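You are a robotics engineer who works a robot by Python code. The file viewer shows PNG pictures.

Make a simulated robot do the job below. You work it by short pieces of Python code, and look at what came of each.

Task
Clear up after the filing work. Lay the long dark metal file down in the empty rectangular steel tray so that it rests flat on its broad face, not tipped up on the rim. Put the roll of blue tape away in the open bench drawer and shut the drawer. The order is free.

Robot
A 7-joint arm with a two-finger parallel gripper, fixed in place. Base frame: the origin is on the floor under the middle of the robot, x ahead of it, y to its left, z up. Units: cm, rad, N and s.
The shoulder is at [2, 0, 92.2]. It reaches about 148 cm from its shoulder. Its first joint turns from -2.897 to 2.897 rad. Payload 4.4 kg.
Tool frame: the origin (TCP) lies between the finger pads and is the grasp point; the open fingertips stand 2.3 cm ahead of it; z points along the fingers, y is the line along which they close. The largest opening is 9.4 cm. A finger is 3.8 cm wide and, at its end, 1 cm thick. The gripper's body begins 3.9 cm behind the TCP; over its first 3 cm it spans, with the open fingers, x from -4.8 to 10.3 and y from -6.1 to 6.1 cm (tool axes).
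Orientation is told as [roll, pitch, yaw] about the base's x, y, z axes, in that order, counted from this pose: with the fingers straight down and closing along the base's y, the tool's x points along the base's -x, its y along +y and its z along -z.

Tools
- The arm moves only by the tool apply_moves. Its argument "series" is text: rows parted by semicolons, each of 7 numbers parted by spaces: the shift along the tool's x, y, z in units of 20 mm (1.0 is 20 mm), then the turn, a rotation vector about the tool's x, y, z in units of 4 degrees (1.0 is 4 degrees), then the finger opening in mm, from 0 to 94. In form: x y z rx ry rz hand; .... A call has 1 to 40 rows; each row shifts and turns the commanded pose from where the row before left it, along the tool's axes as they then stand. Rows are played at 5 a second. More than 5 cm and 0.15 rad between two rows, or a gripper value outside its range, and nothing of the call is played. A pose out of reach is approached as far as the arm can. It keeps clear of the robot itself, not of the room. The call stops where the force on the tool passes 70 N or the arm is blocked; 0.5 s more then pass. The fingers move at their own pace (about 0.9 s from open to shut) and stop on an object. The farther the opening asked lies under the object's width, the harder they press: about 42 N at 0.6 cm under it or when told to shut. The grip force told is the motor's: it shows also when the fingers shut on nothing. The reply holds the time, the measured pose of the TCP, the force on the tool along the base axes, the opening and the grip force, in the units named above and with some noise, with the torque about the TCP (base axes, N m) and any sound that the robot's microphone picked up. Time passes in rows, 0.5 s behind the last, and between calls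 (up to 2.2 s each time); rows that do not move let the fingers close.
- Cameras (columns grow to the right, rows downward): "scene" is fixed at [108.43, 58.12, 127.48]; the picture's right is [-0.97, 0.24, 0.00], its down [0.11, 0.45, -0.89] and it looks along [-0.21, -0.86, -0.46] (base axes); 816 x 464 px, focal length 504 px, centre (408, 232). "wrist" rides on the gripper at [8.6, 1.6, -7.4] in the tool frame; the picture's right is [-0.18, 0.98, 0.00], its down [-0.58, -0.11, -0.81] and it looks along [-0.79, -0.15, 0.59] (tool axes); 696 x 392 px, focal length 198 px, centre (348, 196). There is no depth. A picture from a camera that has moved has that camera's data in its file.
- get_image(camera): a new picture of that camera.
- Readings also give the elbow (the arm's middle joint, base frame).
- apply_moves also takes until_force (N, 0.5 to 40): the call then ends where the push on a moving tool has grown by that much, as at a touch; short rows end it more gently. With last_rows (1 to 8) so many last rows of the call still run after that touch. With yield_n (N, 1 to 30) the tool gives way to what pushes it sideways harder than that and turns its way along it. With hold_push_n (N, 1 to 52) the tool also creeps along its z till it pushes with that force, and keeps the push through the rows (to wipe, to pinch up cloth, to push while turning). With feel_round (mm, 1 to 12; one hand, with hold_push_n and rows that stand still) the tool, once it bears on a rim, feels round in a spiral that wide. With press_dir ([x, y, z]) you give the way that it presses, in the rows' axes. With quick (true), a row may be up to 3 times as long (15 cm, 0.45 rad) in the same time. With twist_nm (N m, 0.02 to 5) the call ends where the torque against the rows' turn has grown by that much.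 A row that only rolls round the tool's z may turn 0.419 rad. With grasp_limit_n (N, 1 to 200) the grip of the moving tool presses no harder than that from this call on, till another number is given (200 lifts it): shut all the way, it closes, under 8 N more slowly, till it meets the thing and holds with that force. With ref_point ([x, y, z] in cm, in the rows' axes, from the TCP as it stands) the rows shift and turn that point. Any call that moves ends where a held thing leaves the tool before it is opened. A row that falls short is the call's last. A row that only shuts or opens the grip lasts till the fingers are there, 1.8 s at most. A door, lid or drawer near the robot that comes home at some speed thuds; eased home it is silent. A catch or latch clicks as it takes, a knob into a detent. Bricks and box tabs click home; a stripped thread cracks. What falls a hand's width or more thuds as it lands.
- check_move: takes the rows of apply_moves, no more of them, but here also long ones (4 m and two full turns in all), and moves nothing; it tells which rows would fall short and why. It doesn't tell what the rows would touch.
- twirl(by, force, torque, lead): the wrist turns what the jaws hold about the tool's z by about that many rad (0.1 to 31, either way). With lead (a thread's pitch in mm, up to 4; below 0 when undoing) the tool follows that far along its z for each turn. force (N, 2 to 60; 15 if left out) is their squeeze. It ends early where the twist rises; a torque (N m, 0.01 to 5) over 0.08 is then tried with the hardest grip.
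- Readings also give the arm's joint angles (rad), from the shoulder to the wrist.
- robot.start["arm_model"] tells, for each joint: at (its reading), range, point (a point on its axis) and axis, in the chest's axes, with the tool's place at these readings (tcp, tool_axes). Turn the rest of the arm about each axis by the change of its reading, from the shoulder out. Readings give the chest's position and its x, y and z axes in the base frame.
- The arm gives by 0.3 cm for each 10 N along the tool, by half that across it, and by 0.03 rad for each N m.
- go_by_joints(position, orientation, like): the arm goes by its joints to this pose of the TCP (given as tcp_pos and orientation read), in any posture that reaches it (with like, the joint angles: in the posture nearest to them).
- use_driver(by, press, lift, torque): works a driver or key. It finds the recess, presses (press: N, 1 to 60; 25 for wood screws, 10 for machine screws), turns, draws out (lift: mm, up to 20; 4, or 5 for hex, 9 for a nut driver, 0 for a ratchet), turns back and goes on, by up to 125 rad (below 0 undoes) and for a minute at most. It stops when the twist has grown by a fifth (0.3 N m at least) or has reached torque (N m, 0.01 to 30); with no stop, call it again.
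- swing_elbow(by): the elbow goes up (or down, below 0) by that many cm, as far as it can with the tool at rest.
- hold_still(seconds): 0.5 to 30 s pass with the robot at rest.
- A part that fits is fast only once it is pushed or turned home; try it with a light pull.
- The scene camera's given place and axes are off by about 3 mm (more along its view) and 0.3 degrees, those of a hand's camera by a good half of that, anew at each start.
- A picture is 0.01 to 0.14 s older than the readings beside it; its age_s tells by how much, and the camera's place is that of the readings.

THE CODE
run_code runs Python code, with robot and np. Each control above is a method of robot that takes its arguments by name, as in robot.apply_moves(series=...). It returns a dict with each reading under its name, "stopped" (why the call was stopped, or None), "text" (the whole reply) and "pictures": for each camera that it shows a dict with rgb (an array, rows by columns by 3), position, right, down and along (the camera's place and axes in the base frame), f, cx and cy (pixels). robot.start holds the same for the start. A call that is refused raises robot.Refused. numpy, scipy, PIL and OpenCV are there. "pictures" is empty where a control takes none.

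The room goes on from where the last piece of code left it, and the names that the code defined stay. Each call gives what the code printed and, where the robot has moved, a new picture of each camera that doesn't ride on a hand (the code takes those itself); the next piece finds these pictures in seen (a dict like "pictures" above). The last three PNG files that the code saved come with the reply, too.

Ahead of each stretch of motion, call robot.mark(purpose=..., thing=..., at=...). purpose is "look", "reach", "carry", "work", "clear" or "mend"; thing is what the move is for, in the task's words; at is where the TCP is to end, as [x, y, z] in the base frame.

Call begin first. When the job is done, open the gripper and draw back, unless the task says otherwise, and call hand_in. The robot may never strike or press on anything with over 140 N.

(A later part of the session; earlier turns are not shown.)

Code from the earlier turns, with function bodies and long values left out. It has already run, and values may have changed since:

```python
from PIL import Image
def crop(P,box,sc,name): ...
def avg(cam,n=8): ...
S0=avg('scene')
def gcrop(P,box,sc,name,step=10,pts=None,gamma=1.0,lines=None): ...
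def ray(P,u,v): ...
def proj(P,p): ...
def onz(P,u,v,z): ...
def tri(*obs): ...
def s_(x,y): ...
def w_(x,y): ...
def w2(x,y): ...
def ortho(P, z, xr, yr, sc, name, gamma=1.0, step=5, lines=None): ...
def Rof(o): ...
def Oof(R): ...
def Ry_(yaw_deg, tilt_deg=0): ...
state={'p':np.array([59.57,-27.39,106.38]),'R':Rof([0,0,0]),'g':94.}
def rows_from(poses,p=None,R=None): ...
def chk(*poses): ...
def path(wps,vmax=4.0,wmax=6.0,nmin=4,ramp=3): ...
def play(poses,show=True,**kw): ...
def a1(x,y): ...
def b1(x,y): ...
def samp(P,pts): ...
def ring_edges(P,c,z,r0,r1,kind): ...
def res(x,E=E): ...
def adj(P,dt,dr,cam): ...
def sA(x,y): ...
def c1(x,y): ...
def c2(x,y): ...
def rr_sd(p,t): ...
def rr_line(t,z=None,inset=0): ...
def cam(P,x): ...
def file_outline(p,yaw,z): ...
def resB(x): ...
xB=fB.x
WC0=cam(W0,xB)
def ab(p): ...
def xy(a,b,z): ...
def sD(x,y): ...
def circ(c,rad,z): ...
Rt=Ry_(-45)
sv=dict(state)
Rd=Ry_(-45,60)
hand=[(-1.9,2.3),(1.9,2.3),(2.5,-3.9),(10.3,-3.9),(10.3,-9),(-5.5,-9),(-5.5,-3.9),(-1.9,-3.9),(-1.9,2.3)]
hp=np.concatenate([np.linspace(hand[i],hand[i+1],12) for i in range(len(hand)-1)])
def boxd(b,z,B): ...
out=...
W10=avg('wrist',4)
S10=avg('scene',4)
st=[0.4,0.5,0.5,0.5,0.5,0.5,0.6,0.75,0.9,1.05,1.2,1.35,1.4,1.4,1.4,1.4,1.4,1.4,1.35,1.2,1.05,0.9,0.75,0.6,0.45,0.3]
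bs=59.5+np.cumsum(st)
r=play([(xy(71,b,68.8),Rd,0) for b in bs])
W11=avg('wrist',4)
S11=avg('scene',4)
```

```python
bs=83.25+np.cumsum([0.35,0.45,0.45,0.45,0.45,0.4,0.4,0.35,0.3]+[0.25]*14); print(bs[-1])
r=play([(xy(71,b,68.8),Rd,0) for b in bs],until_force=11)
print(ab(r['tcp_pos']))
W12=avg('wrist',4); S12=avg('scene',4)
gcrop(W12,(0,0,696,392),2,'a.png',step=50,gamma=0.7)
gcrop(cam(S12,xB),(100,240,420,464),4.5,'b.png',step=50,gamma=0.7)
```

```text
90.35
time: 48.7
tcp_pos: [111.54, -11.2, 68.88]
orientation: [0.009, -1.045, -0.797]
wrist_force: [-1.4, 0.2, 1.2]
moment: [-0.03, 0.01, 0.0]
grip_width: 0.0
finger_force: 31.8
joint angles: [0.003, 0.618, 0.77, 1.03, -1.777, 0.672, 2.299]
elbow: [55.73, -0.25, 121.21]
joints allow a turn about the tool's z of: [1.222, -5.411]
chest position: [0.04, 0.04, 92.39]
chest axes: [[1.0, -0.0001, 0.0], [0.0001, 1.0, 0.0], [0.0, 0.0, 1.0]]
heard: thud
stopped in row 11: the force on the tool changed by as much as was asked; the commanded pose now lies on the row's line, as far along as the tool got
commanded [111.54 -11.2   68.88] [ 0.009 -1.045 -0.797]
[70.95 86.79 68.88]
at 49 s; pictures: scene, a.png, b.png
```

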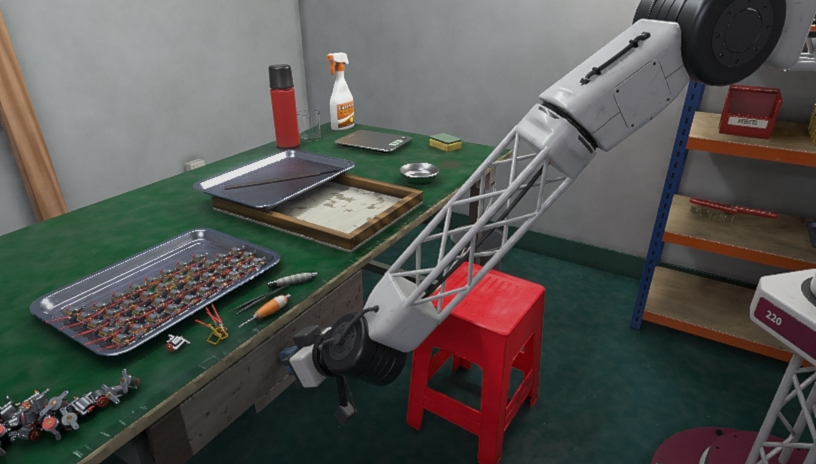

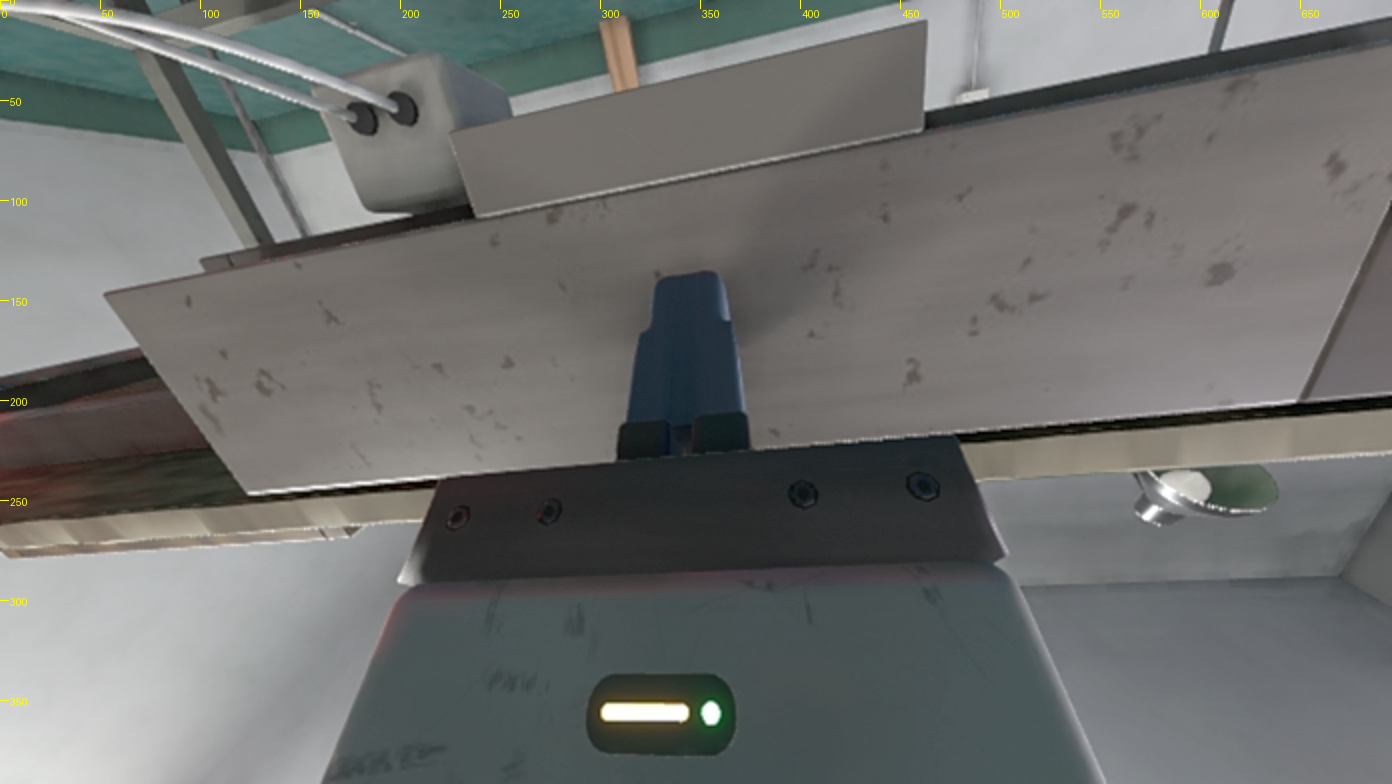

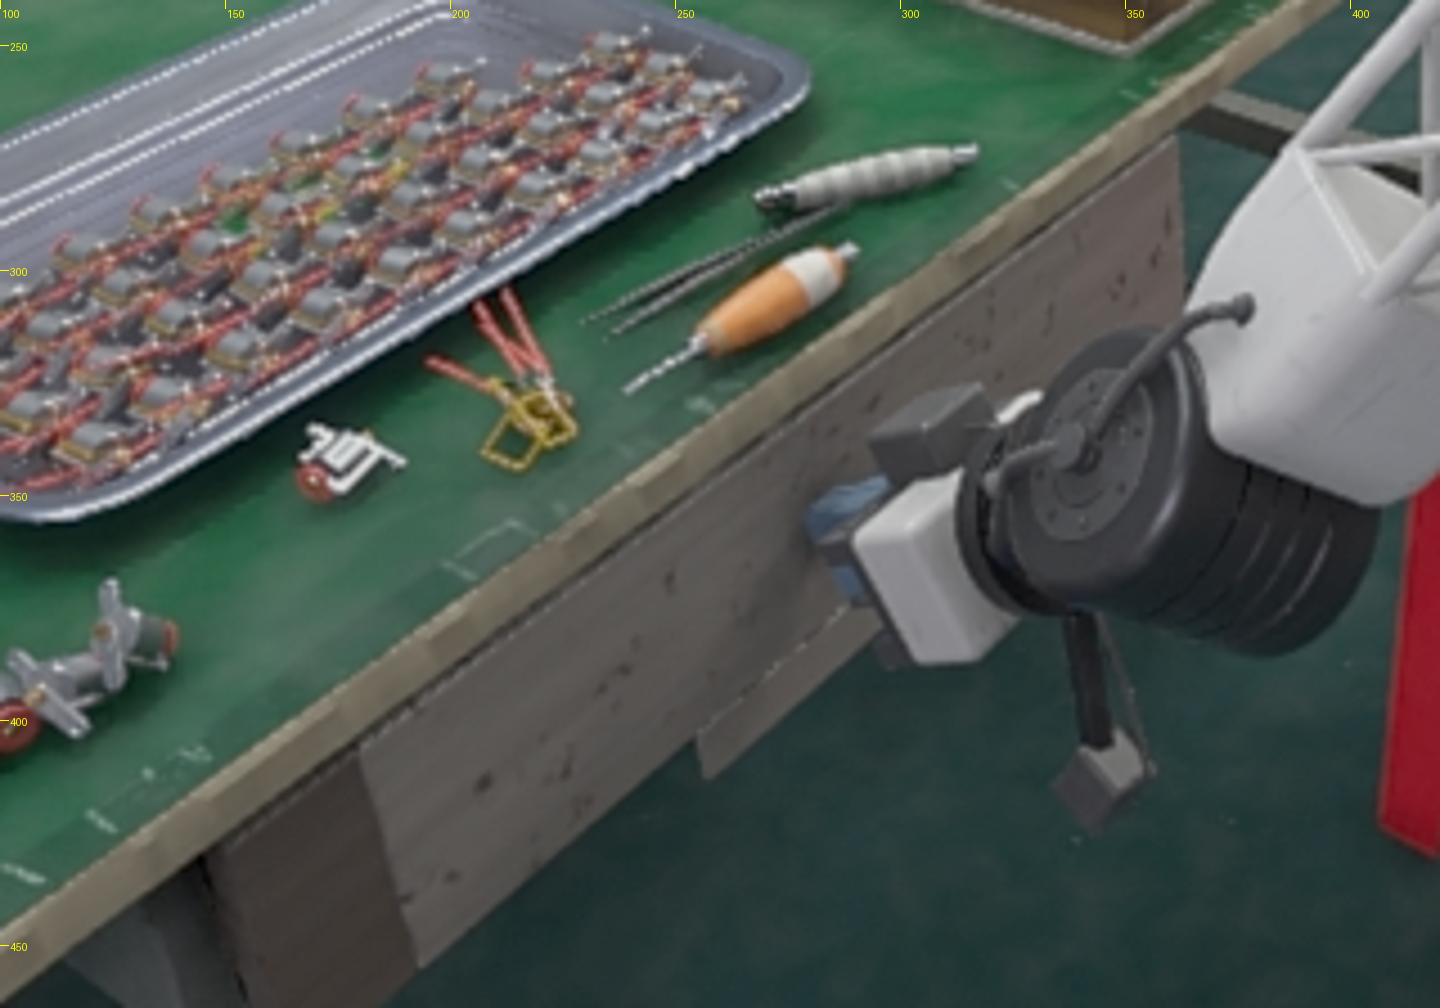

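```python
state.update(p=xy(71,86.79,68.8),R=Rd)
robot.mark(purpose='clear',thing='bench drawer',at=xy(69,70,78).round(1).tolist())
r=play(path([(xy(71,84,69.3),Rd,0),(xy(69,70,78),Rd,94)],vmax=3.0,ramp=2))
W13=avg('wrist',4); S13=avg('scene',8)
gcrop(W13,(0,0,696,392),2,'a.png',step=50,gamma=0.7)
gcrop(cam(S13,xB),(100,40,520,464),2.8,'b.png',step=50,gamma=0.8)
d=np.abs(S13['rgb'].astype(int)-S0['rgb'].astype(int)).max(-1)
Image.fromarray(np.clip(d*4,0,255).astype(np.uint8)).resize((1224,696)).save('c.png')
```

```text
time: 51.0
tcp_pos: [98.29, -0.67, 78.07]
orientation: [0.001, -1.049, -0.785]
wrist_force: [0.0, 1.1, -0.2]
moment: [0.04, 0.0, -0.01]
grip_width: 9.43
finger_force: 0.0
joint angles: [-0.119, 0.304, 0.883, 1.285, -1.733, 0.759, 2.354]
elbow: [44.99, 5.0, 132.79]
joints allow a turn about the tool's z of: [1.047, -5.411]
chest position: [0.04, 0.04, 92.39]
chest axes: [[1.0, 0.0, 0.0], [0.0, 1.0, 0.0], [0.0, 0.0, 1.0]]
commanded [98.29 -0.71 78.  ] [ 0.    -1.047 -0.785]
at 51 s; pictures: scene, a.png, b.png, c.png
```

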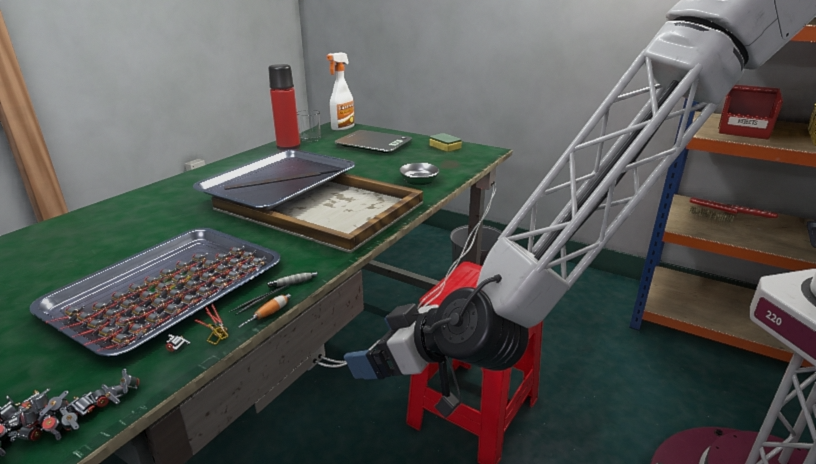

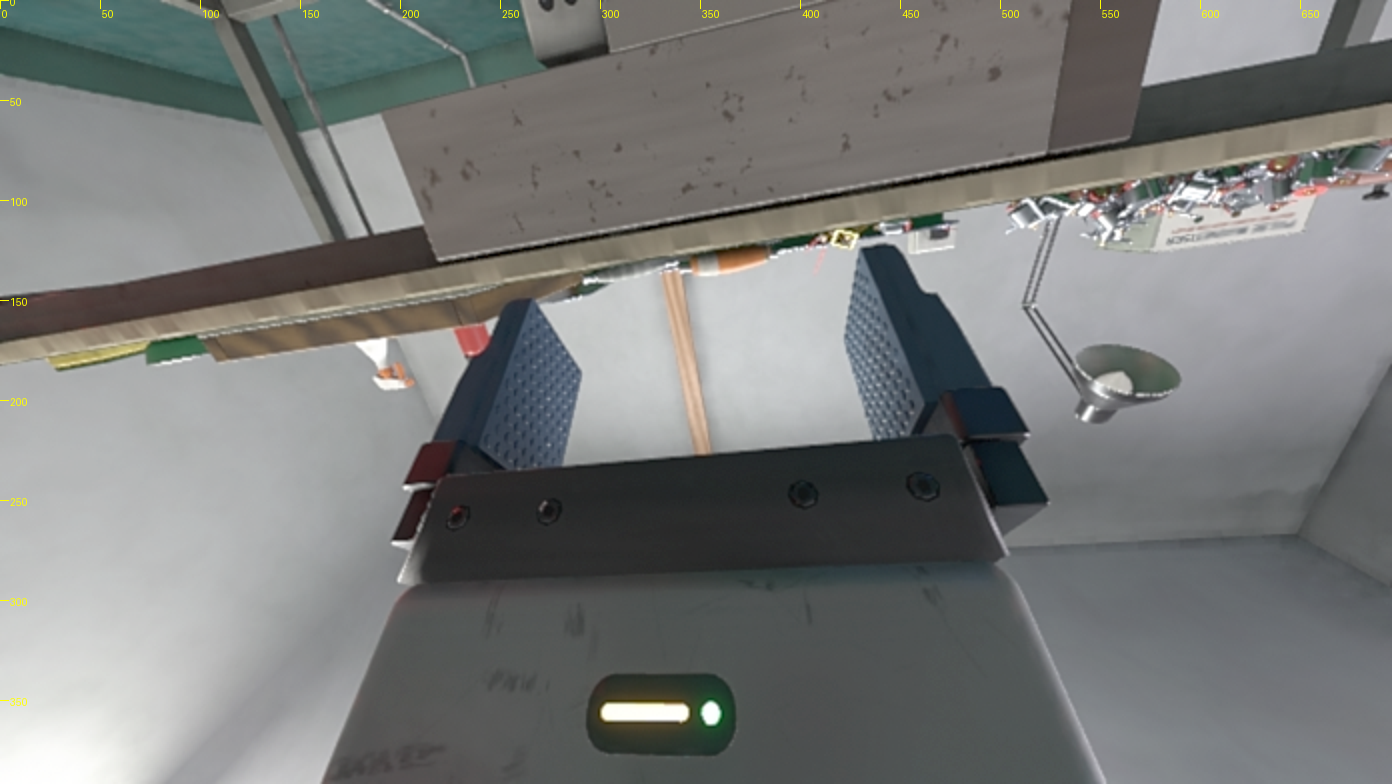

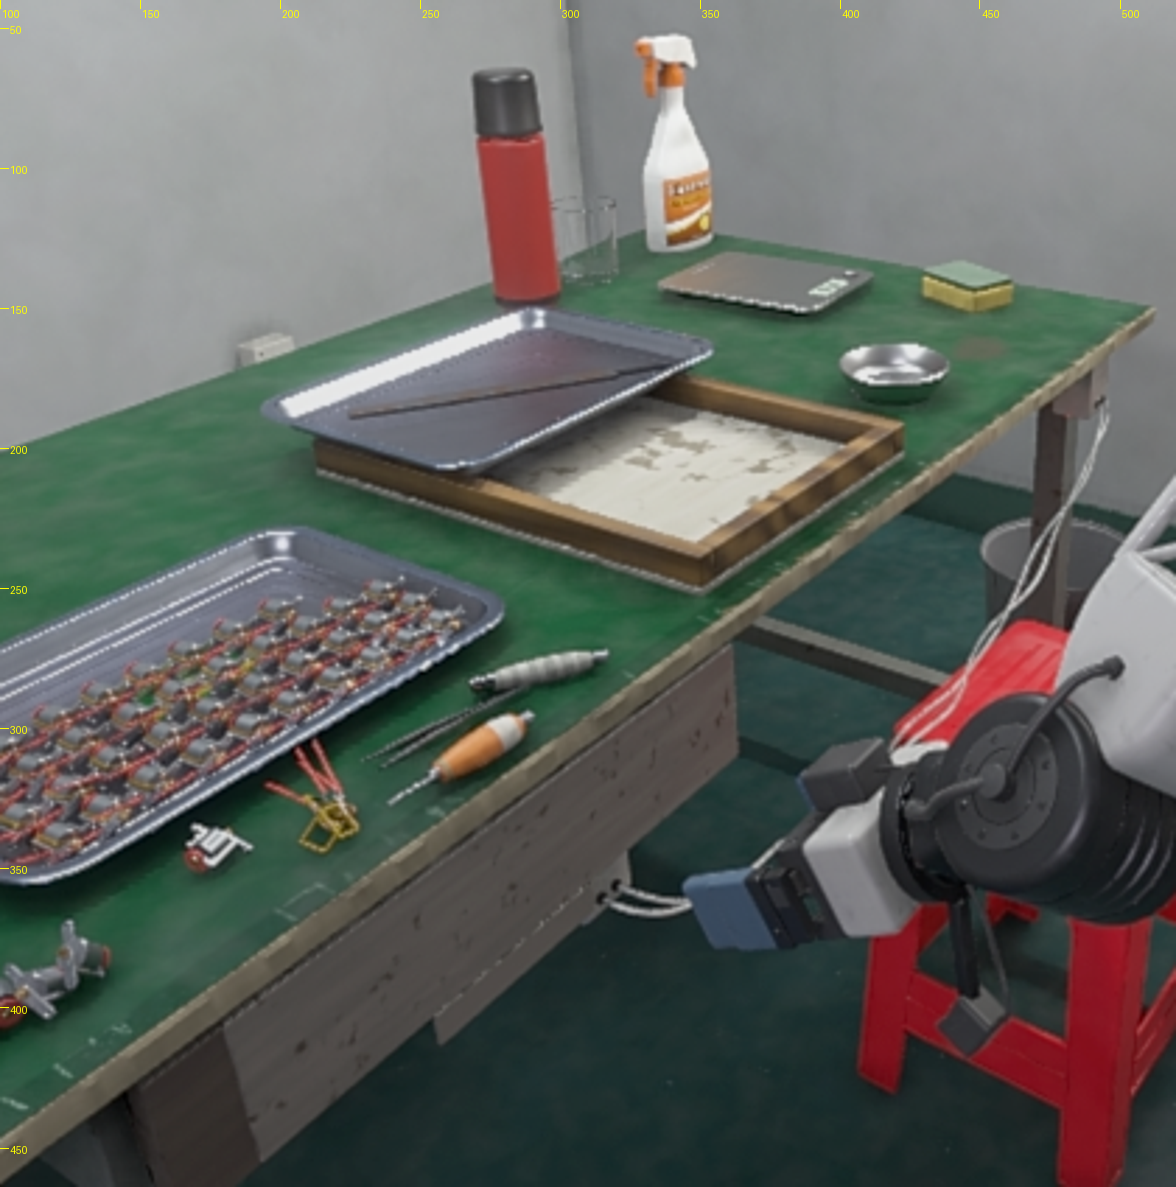

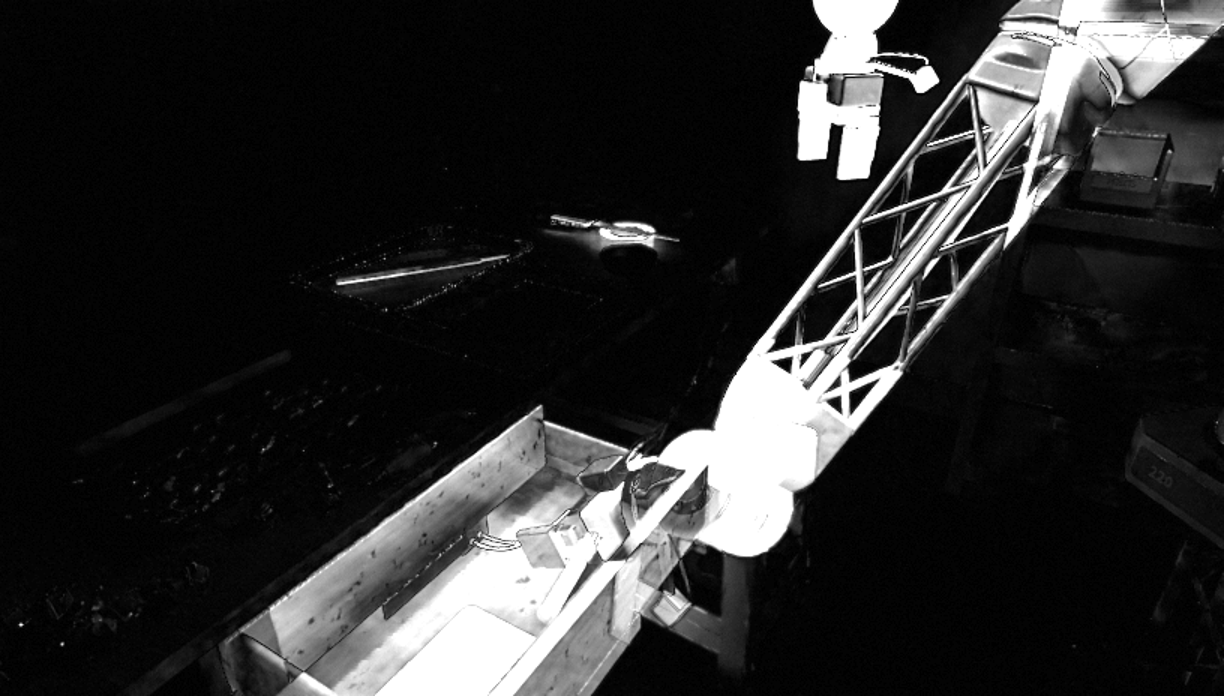

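Request:
hand_in()

```text
Handed in.
```

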